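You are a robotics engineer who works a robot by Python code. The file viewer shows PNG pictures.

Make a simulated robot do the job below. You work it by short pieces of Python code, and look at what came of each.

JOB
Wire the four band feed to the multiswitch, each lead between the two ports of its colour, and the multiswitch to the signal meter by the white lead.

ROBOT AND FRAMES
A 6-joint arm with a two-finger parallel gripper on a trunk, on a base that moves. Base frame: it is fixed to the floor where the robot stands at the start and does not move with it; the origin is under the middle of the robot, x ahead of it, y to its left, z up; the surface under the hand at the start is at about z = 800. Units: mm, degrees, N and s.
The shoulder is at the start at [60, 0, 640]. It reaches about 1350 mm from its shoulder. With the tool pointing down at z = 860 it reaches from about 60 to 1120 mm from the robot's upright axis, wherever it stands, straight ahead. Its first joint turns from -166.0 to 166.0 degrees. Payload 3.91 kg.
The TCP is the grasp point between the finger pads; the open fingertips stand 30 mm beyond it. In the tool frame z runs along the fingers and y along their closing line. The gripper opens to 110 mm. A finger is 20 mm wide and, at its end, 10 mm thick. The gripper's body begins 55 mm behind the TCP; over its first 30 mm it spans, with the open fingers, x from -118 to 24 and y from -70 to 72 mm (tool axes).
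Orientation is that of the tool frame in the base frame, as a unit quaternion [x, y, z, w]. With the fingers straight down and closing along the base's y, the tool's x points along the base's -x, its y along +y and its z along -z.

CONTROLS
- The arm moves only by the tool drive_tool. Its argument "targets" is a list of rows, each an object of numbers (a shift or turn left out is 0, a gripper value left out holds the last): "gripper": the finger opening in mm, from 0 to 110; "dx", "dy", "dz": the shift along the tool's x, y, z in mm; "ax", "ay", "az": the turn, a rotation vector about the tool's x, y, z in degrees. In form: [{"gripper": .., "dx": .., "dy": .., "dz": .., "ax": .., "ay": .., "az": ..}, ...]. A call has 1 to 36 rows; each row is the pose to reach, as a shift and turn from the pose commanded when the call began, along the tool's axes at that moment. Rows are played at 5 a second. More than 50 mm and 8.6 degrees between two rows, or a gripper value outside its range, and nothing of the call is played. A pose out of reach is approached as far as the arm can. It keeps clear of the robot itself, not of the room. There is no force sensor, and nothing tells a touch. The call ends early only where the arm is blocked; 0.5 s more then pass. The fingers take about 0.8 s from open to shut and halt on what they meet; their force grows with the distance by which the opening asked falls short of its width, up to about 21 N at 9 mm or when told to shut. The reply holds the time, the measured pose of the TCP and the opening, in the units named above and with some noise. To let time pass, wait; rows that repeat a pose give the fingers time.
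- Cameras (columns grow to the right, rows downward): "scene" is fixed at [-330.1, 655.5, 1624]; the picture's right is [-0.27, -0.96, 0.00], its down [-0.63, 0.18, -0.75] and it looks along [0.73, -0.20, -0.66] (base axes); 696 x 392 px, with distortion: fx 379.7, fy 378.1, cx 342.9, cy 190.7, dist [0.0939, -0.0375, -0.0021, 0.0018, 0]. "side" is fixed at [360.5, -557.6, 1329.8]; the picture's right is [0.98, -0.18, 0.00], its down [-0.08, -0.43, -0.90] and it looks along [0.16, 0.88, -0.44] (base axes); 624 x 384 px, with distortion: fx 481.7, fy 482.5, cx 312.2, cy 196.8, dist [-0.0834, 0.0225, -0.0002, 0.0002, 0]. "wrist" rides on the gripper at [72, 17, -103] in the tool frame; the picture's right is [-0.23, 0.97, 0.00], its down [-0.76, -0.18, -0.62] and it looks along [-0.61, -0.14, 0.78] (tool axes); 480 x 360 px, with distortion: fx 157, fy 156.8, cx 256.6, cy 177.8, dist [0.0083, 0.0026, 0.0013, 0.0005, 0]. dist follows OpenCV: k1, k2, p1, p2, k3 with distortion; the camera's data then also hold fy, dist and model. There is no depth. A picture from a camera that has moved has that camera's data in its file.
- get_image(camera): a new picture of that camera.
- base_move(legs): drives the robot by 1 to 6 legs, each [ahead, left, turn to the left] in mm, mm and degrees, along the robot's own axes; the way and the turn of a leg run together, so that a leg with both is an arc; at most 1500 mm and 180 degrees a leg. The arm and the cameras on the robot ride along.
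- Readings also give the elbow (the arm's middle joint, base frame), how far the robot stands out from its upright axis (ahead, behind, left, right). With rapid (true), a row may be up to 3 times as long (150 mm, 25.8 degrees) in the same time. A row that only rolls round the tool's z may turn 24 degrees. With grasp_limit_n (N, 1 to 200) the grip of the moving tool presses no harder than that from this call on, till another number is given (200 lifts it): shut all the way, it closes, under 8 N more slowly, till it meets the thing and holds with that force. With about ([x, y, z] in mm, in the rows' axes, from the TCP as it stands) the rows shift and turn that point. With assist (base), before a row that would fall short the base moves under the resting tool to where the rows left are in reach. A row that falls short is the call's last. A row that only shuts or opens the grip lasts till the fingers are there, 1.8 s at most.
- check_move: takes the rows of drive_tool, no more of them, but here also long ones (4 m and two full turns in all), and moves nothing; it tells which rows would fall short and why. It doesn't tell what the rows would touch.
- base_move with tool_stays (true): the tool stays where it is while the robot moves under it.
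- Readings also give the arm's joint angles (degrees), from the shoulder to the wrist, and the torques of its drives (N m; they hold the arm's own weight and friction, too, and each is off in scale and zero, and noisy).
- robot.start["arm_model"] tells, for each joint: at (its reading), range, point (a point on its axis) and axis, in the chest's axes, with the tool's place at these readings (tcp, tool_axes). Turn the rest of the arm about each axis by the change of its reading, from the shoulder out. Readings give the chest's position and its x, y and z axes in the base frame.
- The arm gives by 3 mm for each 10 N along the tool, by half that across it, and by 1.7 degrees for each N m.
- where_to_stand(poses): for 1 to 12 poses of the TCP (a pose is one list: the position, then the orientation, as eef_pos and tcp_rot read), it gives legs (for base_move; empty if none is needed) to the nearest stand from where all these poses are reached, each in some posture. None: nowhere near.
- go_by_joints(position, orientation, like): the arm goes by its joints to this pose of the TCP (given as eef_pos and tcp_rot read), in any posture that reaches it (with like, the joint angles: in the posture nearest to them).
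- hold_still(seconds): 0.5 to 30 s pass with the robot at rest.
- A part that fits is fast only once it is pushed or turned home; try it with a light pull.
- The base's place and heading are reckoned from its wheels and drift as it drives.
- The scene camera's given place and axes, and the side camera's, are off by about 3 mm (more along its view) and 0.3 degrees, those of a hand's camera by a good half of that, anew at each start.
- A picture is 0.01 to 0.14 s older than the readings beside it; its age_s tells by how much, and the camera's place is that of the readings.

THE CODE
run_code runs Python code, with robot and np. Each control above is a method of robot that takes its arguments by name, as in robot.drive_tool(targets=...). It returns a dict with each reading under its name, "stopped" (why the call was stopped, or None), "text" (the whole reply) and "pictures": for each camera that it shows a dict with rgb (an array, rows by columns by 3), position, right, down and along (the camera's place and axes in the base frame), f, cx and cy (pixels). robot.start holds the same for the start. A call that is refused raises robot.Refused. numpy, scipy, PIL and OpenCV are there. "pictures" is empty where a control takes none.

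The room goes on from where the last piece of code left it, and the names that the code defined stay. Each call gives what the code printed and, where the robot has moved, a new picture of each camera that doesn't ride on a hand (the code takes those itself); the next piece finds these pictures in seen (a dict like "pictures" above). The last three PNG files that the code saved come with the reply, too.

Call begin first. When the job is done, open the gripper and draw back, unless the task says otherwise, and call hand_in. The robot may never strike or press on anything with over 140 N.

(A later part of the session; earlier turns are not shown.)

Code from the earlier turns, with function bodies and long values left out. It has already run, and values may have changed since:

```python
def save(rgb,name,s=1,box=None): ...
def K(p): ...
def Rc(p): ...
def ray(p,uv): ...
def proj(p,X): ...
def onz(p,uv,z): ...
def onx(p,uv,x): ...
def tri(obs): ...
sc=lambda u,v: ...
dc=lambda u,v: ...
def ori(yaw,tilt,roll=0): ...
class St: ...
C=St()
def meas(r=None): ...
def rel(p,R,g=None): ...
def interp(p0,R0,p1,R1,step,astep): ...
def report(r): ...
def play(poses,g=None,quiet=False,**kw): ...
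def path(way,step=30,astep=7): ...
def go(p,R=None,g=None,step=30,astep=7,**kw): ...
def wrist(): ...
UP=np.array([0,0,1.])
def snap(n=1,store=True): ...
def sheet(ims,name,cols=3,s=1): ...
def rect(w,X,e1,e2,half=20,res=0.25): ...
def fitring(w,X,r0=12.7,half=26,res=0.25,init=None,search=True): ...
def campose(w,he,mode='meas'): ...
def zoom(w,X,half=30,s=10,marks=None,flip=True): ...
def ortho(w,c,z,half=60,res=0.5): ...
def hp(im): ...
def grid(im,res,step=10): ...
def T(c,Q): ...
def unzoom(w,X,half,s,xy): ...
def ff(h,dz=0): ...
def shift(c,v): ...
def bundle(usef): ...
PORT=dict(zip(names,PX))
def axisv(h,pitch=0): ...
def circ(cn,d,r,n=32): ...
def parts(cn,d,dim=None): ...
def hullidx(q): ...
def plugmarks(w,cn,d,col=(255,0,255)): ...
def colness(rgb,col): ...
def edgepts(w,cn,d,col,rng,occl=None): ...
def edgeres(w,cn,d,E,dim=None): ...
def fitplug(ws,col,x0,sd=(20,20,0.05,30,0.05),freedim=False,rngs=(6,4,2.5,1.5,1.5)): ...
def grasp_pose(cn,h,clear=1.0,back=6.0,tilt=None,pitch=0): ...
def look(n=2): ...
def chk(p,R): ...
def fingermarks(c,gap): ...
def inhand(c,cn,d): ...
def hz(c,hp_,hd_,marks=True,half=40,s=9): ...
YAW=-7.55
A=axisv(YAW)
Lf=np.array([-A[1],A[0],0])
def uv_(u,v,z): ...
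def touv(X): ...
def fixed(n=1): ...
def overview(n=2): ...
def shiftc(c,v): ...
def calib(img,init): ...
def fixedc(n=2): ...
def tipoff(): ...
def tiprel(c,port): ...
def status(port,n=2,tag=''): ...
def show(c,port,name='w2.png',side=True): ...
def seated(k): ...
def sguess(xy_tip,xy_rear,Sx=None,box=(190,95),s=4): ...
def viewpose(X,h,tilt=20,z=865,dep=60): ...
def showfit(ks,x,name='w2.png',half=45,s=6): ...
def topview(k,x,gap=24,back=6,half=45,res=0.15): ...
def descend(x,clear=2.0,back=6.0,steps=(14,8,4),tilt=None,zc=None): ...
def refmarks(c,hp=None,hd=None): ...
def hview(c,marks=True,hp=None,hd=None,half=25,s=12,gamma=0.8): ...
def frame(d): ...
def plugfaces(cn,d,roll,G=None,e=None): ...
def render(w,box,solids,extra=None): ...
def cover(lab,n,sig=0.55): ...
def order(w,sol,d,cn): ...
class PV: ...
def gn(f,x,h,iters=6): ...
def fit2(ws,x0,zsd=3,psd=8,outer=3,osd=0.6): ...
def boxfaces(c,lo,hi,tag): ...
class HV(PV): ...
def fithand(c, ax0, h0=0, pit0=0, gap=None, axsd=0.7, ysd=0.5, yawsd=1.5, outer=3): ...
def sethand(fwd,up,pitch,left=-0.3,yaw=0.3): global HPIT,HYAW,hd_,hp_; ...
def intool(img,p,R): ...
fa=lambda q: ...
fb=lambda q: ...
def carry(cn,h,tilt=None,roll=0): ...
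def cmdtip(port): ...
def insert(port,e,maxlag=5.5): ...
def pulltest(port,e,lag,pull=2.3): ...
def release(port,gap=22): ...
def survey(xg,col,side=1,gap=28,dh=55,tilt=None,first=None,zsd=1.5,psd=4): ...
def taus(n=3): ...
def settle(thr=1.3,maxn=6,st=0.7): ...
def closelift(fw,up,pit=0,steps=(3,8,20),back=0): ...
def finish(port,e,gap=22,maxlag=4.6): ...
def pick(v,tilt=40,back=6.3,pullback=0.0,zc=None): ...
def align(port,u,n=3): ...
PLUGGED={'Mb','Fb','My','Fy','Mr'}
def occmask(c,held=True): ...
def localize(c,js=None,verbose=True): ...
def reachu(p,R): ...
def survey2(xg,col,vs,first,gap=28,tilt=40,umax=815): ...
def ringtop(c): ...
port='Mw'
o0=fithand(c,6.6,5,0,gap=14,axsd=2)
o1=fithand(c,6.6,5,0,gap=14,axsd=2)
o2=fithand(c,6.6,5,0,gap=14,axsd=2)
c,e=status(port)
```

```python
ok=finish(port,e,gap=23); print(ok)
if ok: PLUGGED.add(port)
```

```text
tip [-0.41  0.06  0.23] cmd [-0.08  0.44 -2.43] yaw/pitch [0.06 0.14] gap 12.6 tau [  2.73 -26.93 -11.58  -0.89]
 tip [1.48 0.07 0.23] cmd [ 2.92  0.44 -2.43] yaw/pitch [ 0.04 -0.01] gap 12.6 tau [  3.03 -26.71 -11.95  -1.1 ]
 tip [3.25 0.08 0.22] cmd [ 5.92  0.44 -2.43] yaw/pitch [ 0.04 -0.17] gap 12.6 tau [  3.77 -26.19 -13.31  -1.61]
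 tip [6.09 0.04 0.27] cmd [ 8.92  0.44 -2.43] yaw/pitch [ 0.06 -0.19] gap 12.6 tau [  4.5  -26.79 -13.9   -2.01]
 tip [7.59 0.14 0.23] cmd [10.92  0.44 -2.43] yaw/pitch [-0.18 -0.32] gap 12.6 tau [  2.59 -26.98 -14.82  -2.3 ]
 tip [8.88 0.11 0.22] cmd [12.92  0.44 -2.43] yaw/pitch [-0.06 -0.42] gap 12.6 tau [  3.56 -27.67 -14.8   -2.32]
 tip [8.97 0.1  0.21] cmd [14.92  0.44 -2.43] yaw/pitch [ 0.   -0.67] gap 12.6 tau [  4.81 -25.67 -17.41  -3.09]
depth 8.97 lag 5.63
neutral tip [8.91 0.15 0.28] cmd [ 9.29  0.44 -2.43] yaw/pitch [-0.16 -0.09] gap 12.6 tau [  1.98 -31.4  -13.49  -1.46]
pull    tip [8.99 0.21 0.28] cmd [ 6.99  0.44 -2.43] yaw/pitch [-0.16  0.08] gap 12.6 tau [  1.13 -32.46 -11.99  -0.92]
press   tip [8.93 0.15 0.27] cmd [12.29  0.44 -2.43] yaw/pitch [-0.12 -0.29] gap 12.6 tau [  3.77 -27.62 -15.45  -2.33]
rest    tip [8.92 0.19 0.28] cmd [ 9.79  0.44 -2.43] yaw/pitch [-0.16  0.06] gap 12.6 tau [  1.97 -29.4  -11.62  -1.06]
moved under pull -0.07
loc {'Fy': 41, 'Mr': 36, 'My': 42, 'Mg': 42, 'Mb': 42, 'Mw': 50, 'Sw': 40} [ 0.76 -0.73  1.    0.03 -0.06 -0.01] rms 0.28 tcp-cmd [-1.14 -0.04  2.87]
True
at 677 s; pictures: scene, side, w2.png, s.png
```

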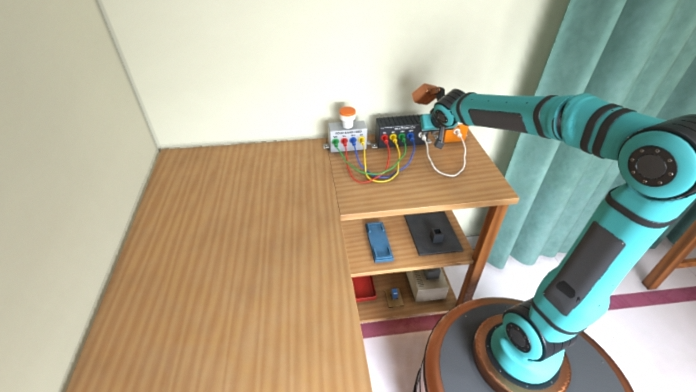

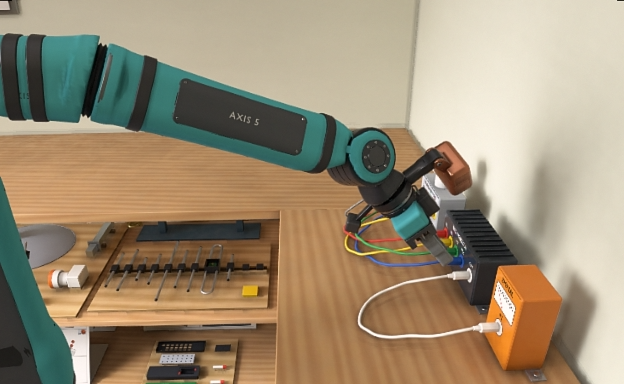

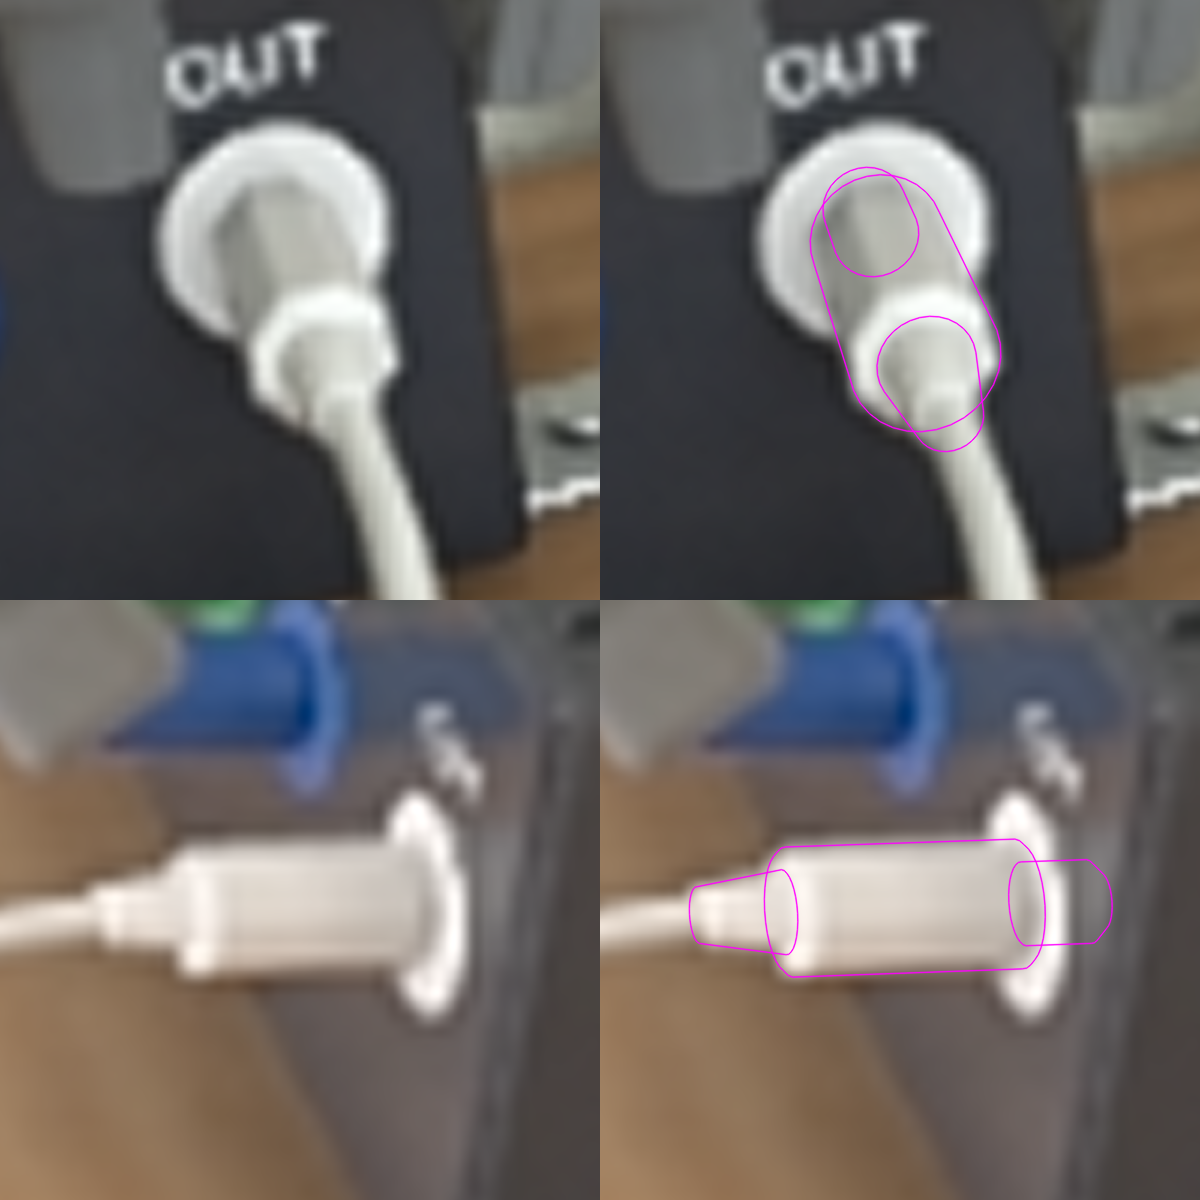

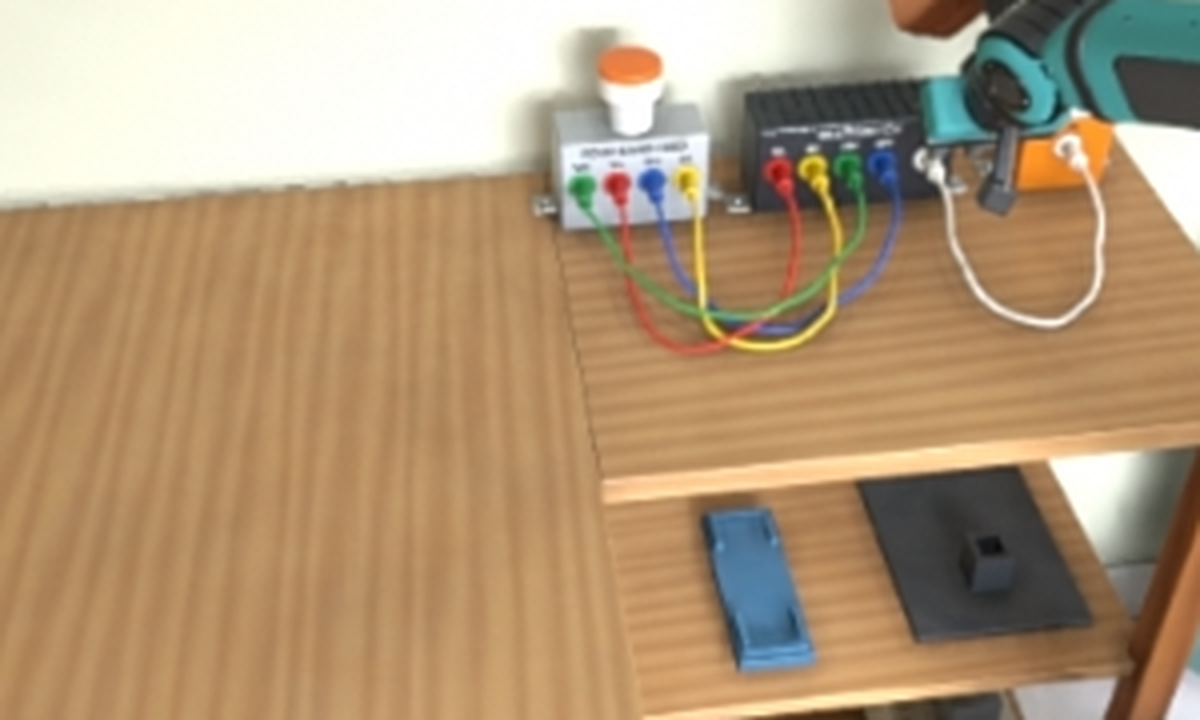

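```python
print(C.p, touv(C.p) if callable(touv) else None)
go(C.p-A*30+UP*40,None)
play([(C.p,C.R)],g=110)
c=look(3)
from PIL import Image
im=Image.fromarray(np.clip(c['rgb'],0,255).astype(np.uint8)).resize((1440,1080),Image.LANCZOS); im.save('w.png')
print({k:np.round(touv(PORT[k]),1) for k in PORT})
```

```text
[680.4  66.7 907.5] [665.8 155.5 907.5]
t 678.6 pos [651.3  72.3 951.2] err [0.6 1.7 3.7] rerr [ 0.  -0.1  0.1] gap 22.8 q [-11.2 -11.3   0.  118.9 -21.3  35.3  32.3]  
t 679.6 pos [651.1  72.5 951. ] err [0.4 1.9 3.5] rerr [-0.   0.  -0.1] gap 109.8 q [-11.2 -11.2   0.  118.9 -21.2  35.4  32.2]  
{'Fg': array([732.1, 475.7, 848.6]), 'Fr': array([732.1, 443.7, 848.6]), 'Fb': array([732.1, 411.6, 848.7]), 'Fy': array([732.1, 379.6, 848.7]), 'Mr': array([732.3, 294.6, 848.7]), 'My': array([732.2, 262.6, 848.8]), 'Mg': array([732.2, 230.6, 848.8]), 'Mb': array([732.2, 198.6, 848.9]), 'Mw': array([732.2, 154.5, 849. ]), 'Sw': array([732.1,  22.7, 849.2])}
at 680 s; pictures: scene, side, w.png
```

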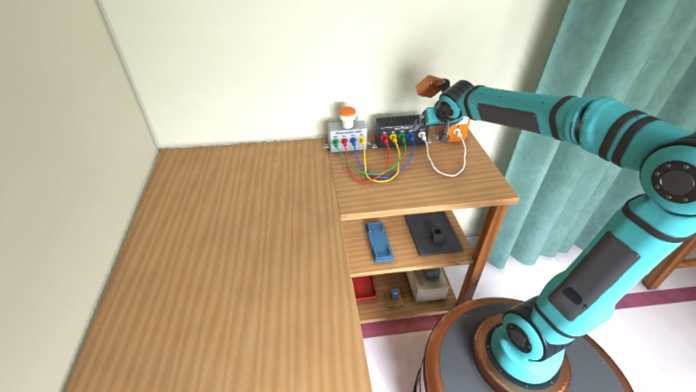

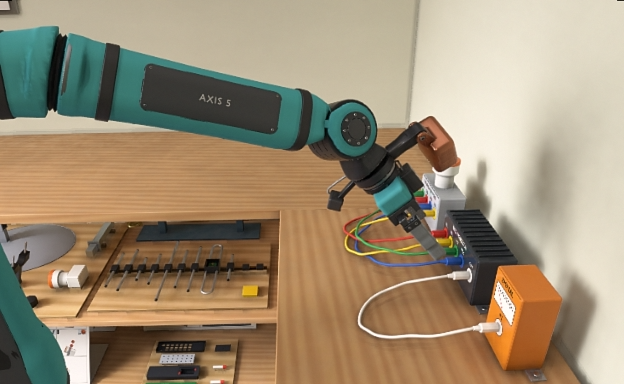

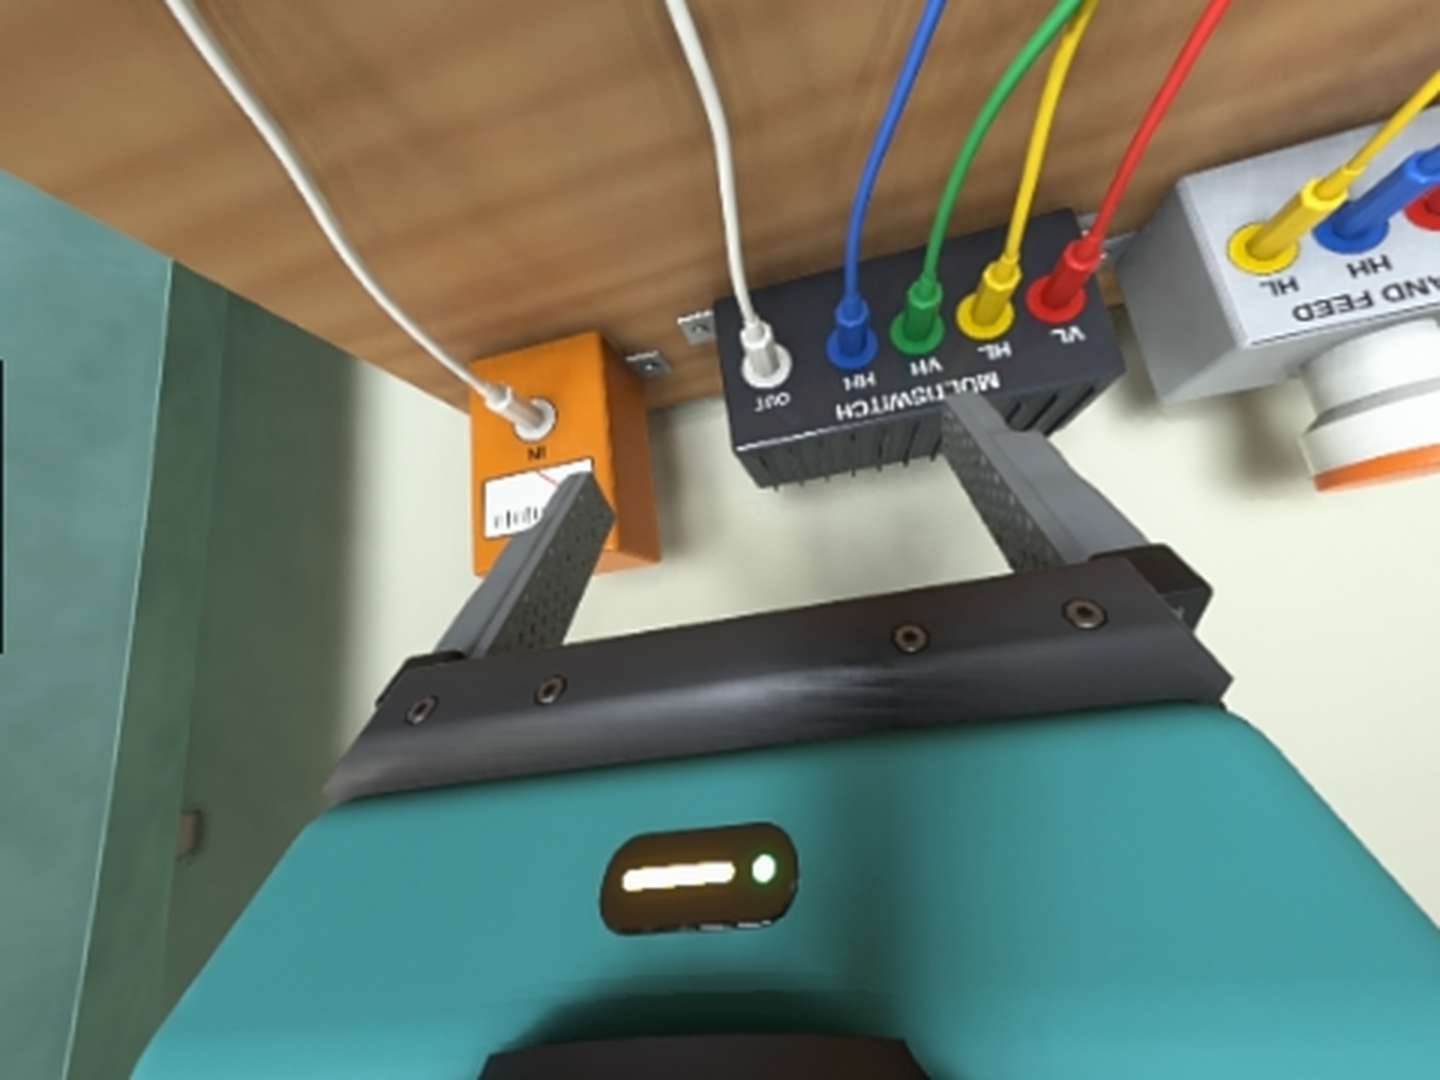

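```python
ims={}
def grab(keys):
    c=localize(look(4))
    for k in keys:
        ims[k]=(zoom(c,seated(k),20,7),zoom(c,seated(k),20,7,plugmarks(c,seated(k),A)))
    return c
c1=grab(['Mw','Sw'])
go(C.p+Lf*90,None,quiet=True); c2=grab(['Mr','My','Mg','Mb'])
go(C.p+Lf*180,None,quiet=True); c3=grab(['Fg','Fr','Fb','Fy'])
ks=['Fg','Fr','Fb','Fy','Sw','Mr','My','Mg','Mb','Mw']
sheet([ims[k][0] for k in ks[:5]]+[ims[k][1] for k in ks[:5]]+[ims[k][0] for k in ks[5:]]+[ims[k][1] for k in ks[5:]],'w2.png',5)
Image.fromarray(np.clip(c3['rgb'],0,255).astype(np.uint8)[::-1,::-1]).resize((1440,1080),Image.LANCZOS).save('w.png')
```

```text
loc {'Fb': 26, 'Fy': 41, 'Mr': 41, 'My': 40, 'Mg': 41, 'Mb': 42, 'Mw': 39, 'Sw': 39} [ 0.43  0.42  0.36 -0.07 -0.02  0.08] rms 0.2 tcp-cmd [-0.45  1.45  3.18]
loc {'Fg': 27, 'Fr': 30, 'Fb': 41, 'Fy': 40, 'Mr': 40, 'My': 41, 'Mg': 40, 'Mb': 39, 'Mw': 38, 'Sw': 39} [-0.18  0.07  0.49 -0.02 -0.02  0.05] rms 0.22 tcp-cmd [0.17 1.68 2.86]
loc {'Fg': 42, 'Fr': 41, 'Fb': 38, 'Fy': 39, 'Mr': 36, 'My': 27, 'Mg': 24, 'Mb': 23, 'Mw': 28} [-1.2   0.81 -0.64 -0.01  0.07 -0.01] rms 0.2 tcp-cmd [-0.57  1.3   2.04]
at 685 s; pictures: scene, side, w2.png, w.png
```

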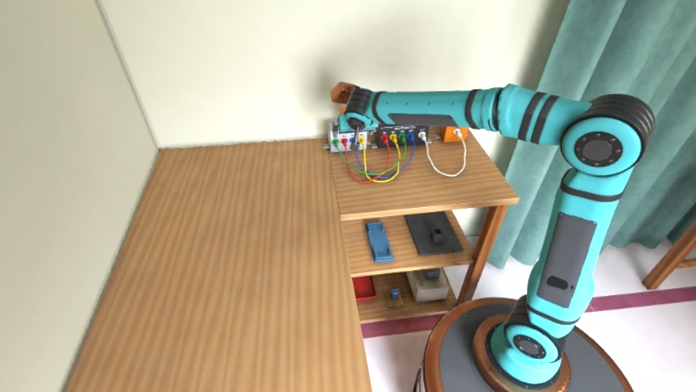

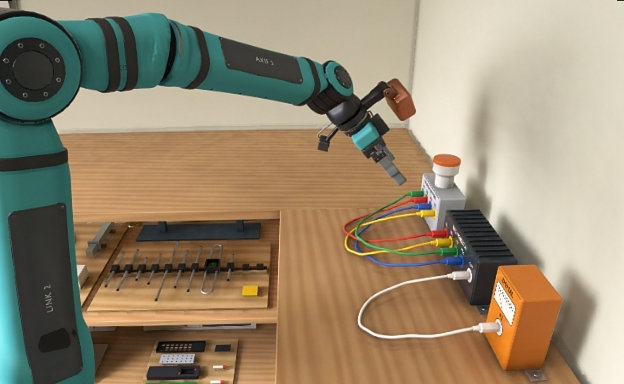

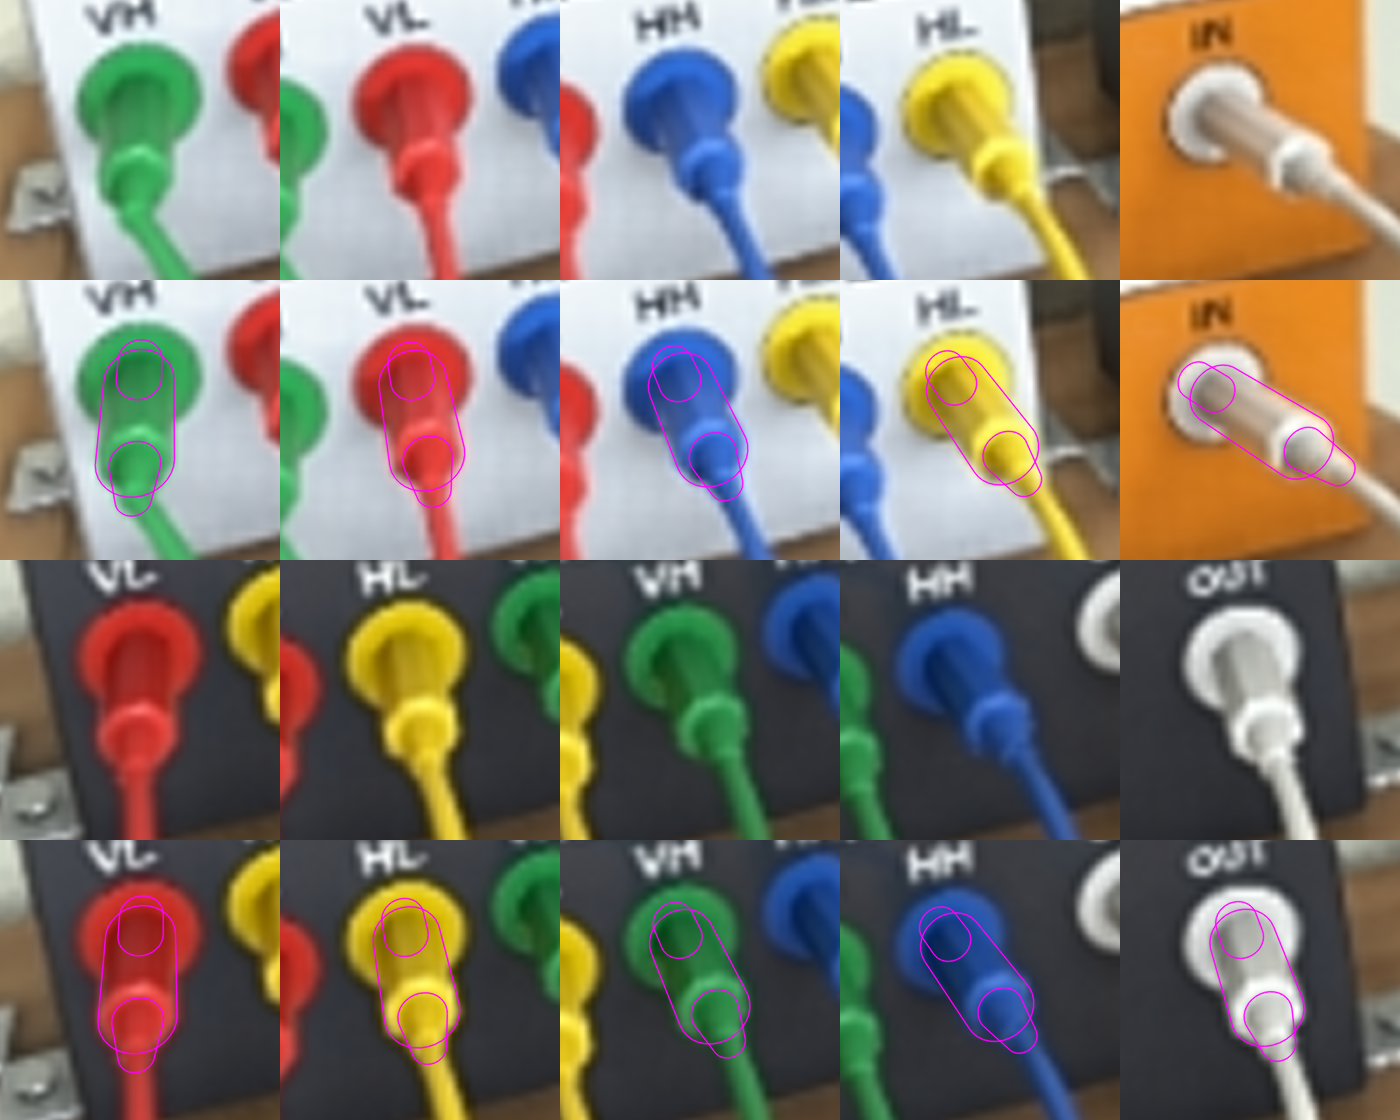

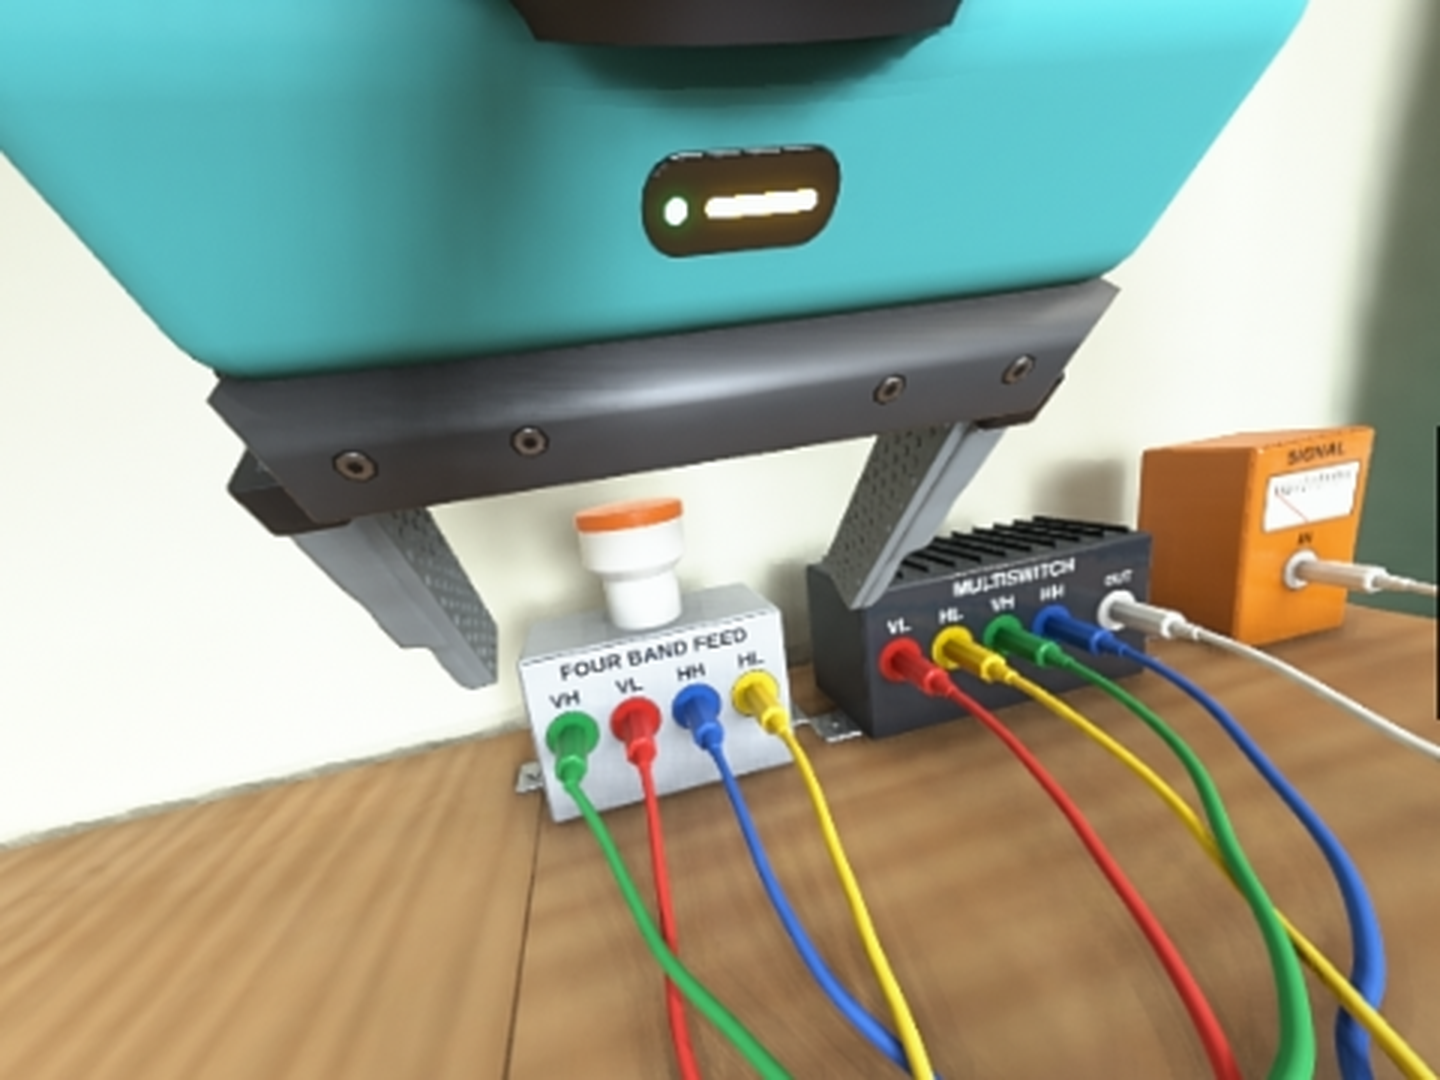

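```python
go(C.p-A*50+UP*120,None,quiet=True)
go(np.array([520.,77,1130]),None)
r=robot.hold_still(seconds=5)
F=overview(3)
S0=robot.start['pictures']
sheet([S0['scene']['rgb'],F['scene']['rgb']],'cmp.png',1,2)
sheet([S0['side']['rgb'],F['side']['rgb']],'cmp2.png',1,2)
print(r['text'][:600])
```

```text
t 690.1 pos [ 518.6   77.2 1134.2] err [-1.4  0.2  4.2] rerr [-0.   0.  -0.1] gap 109.8 q [-16.3 -24.3   0.  109.4 -18.1  58.4  28.5]  
time_s: 695.1
eef_pos: [518.6, 77.2, 1134.2]
tcp_rot: [0.064, 0.936, -0.024, 0.344]
finger_gap: 109.8
joint angles: [-16.3, -24.3, 0.0, 109.4, -18.1, 58.4, 28.5]
joint torques: [2.91, -1.06, 0.6, -12.47, -0.61, -0.92, 0.41]
elbow: [-135.0, -57.8, 1201.1]
robot x, y, heading: [-2.1, -1.7, 0.1]
stands out: [582.0, 305.0, 305.0, 305.0]
chest position: [61.0, 0.2, 639.3]
chest axes: [[1.0, 0.0, -0.001], [0.0, 1.0, 0.0], [0.001, 0.0, 1.0]]
at 695 s; pictures: scene, side, s.png, cmp.png, cmp2.png
```

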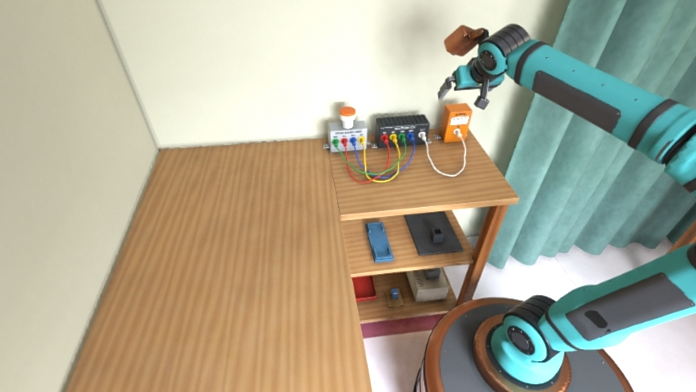

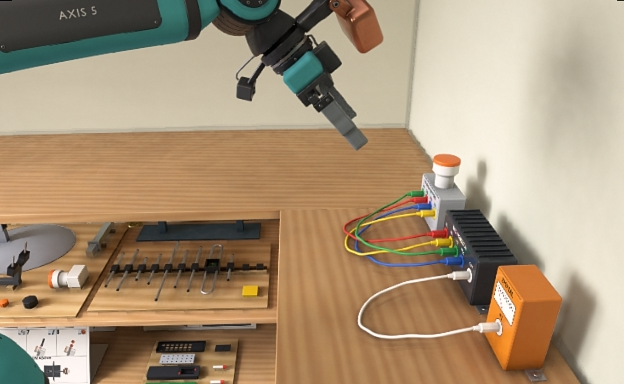

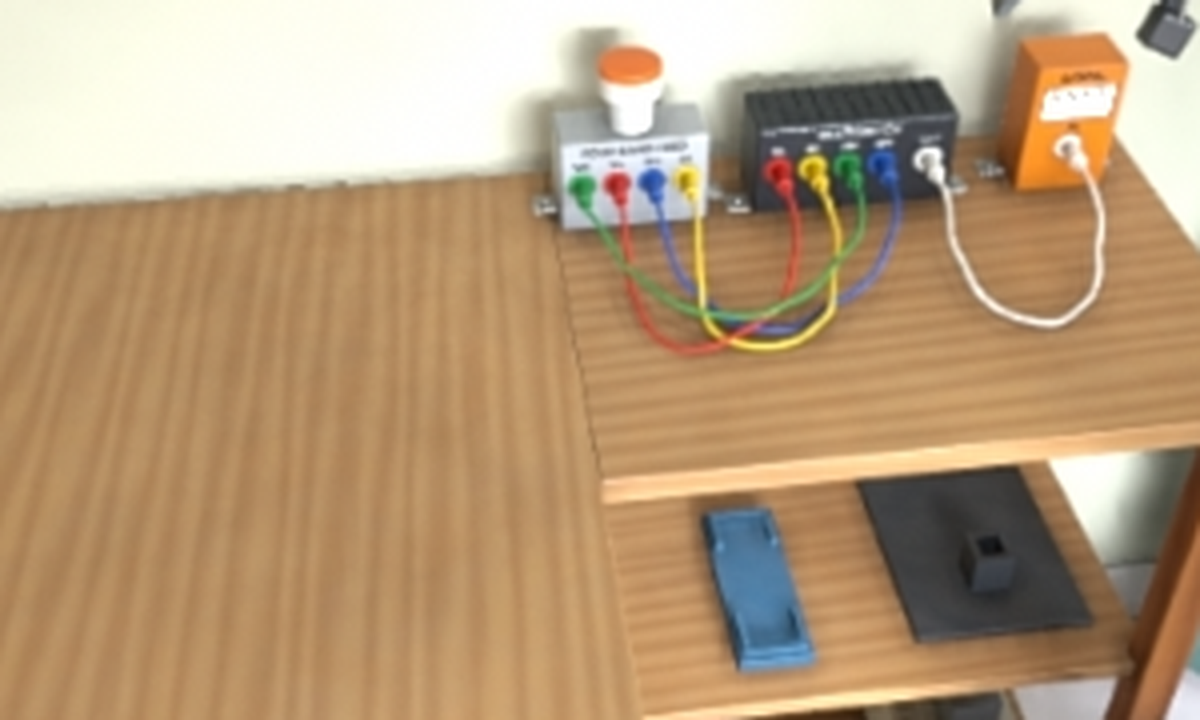

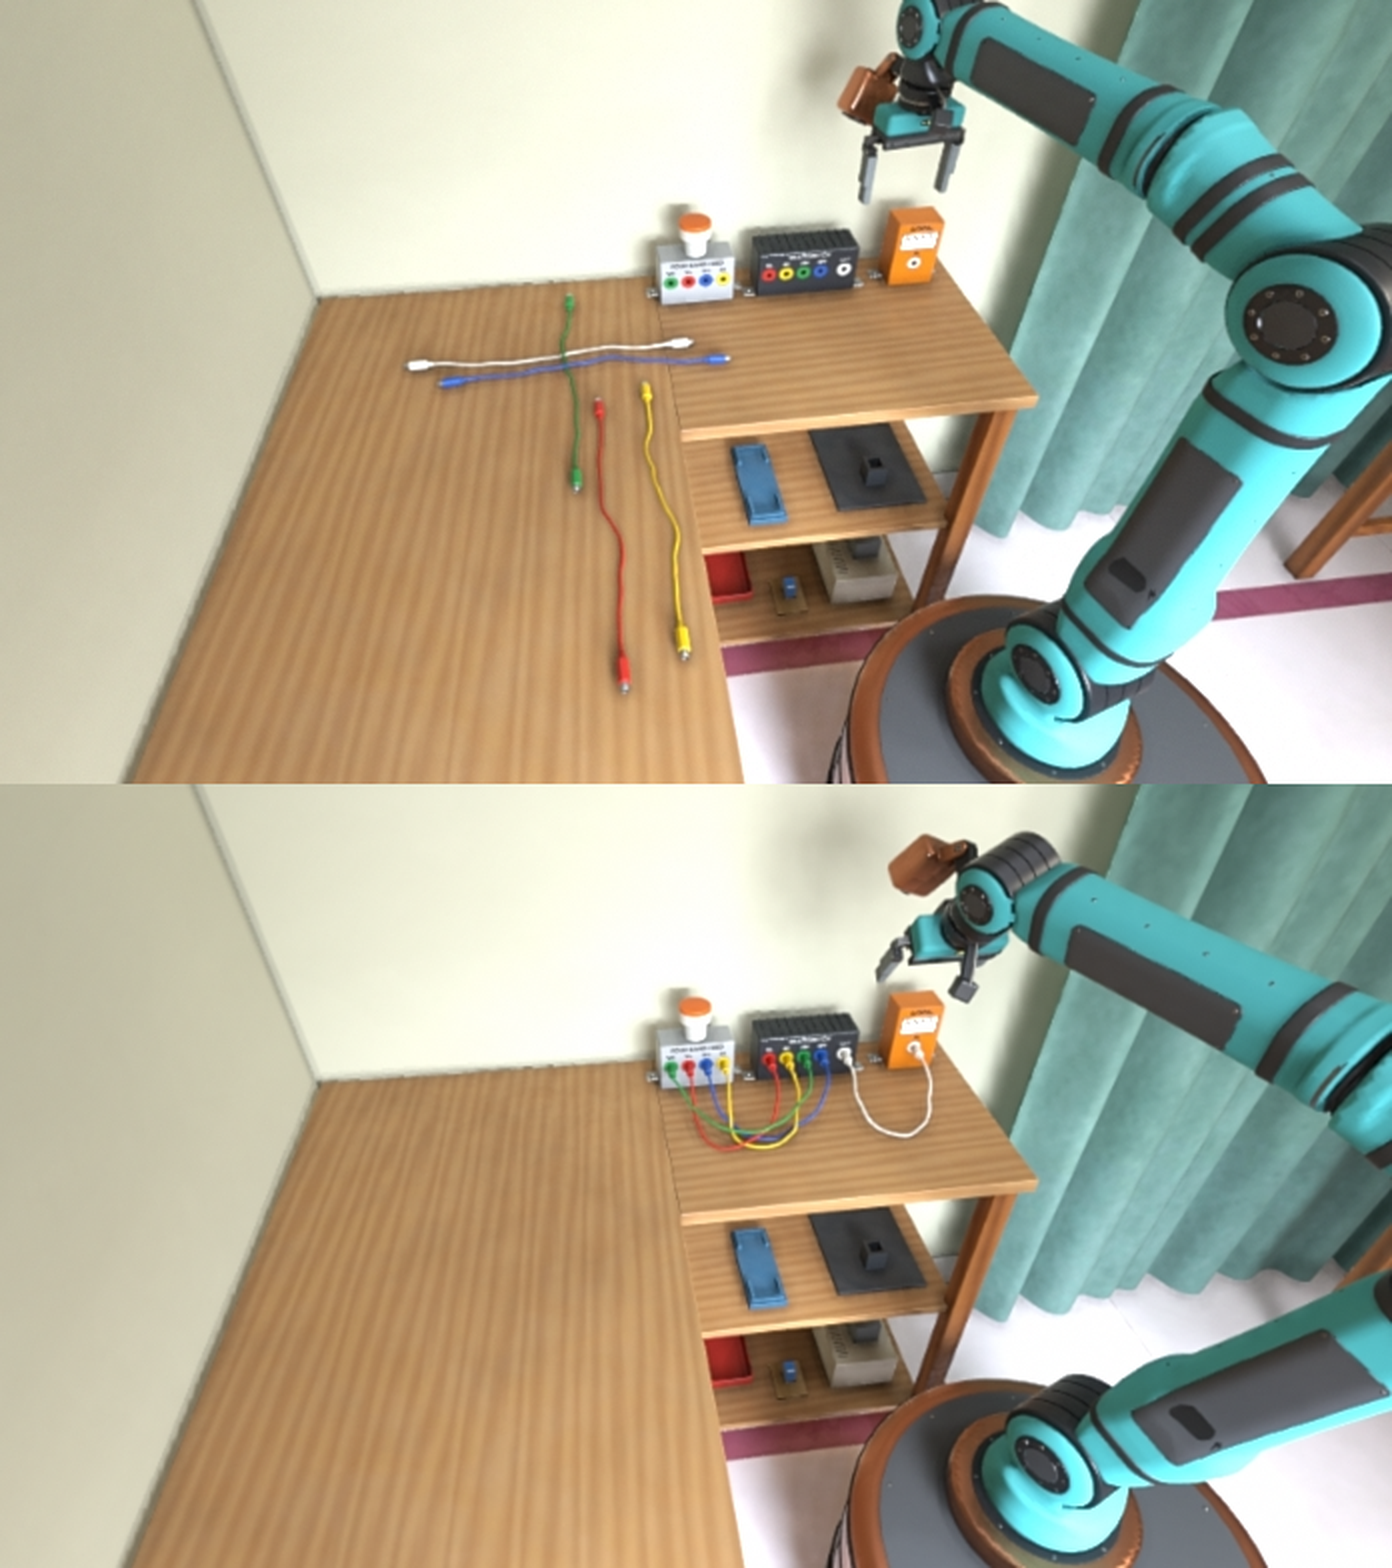

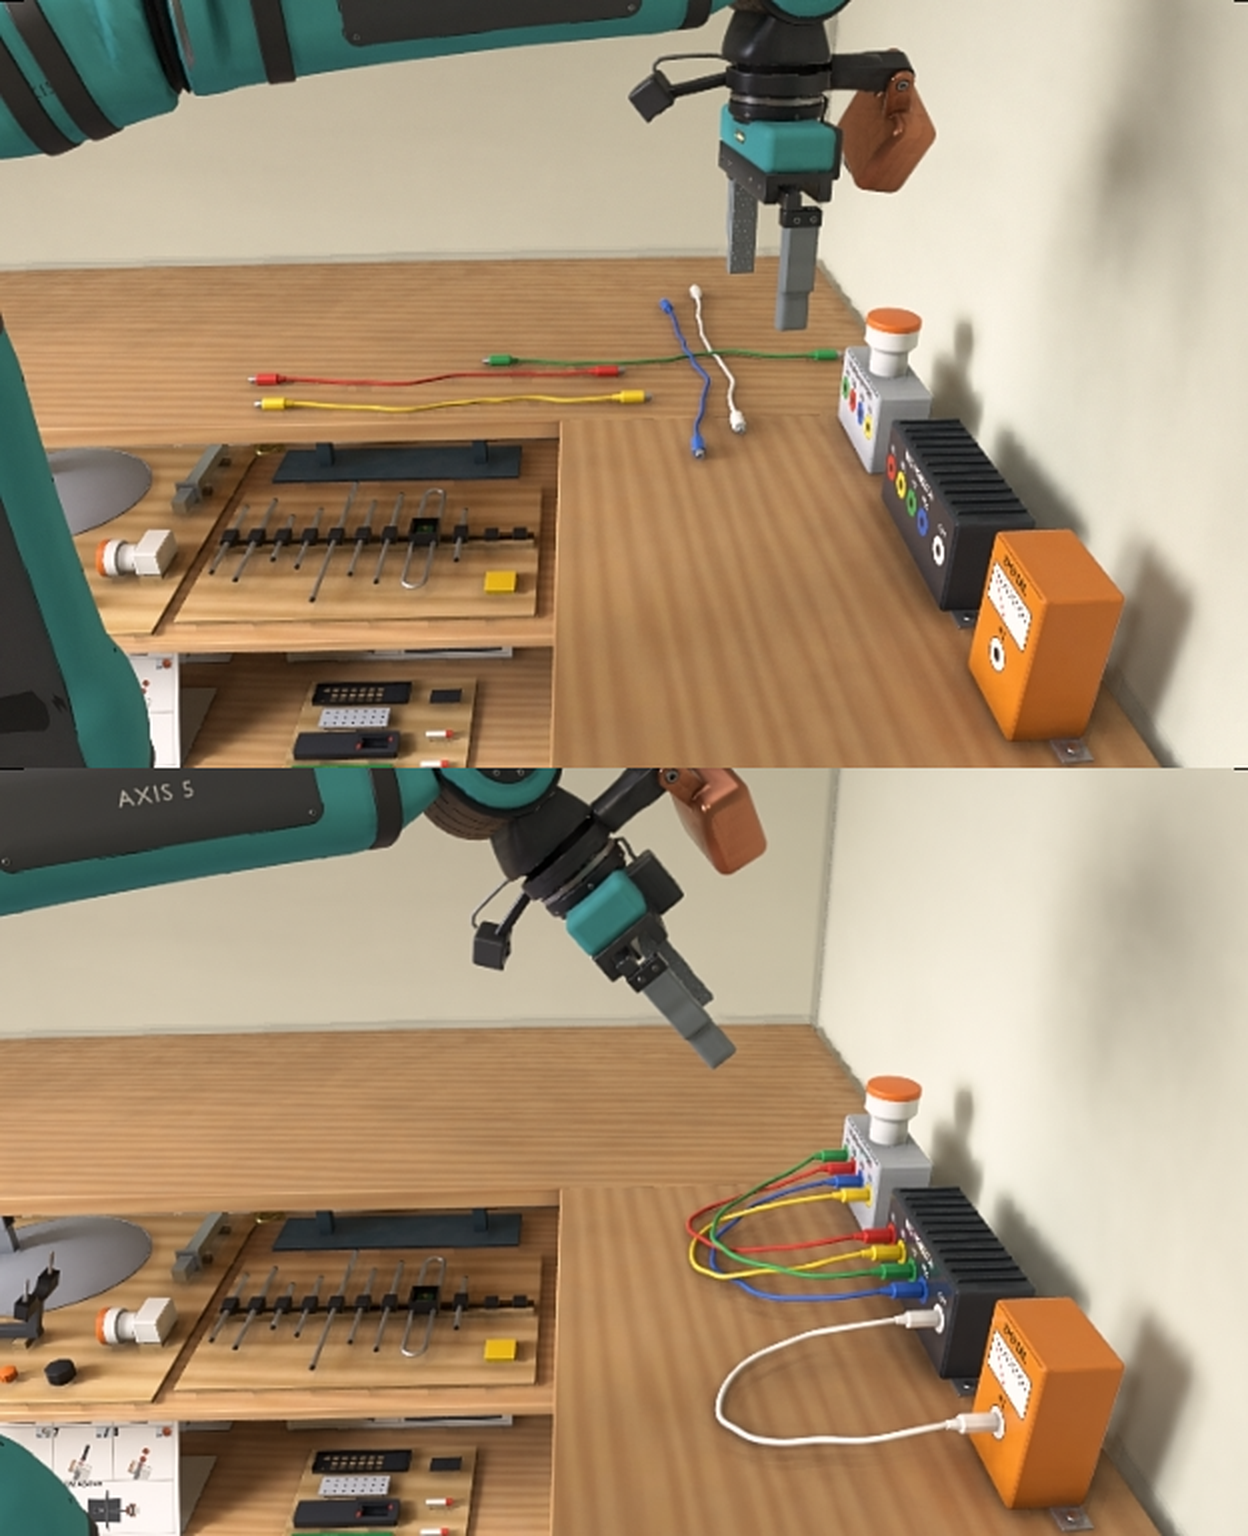

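Request:
hand_in()

```text
Handed in.
```

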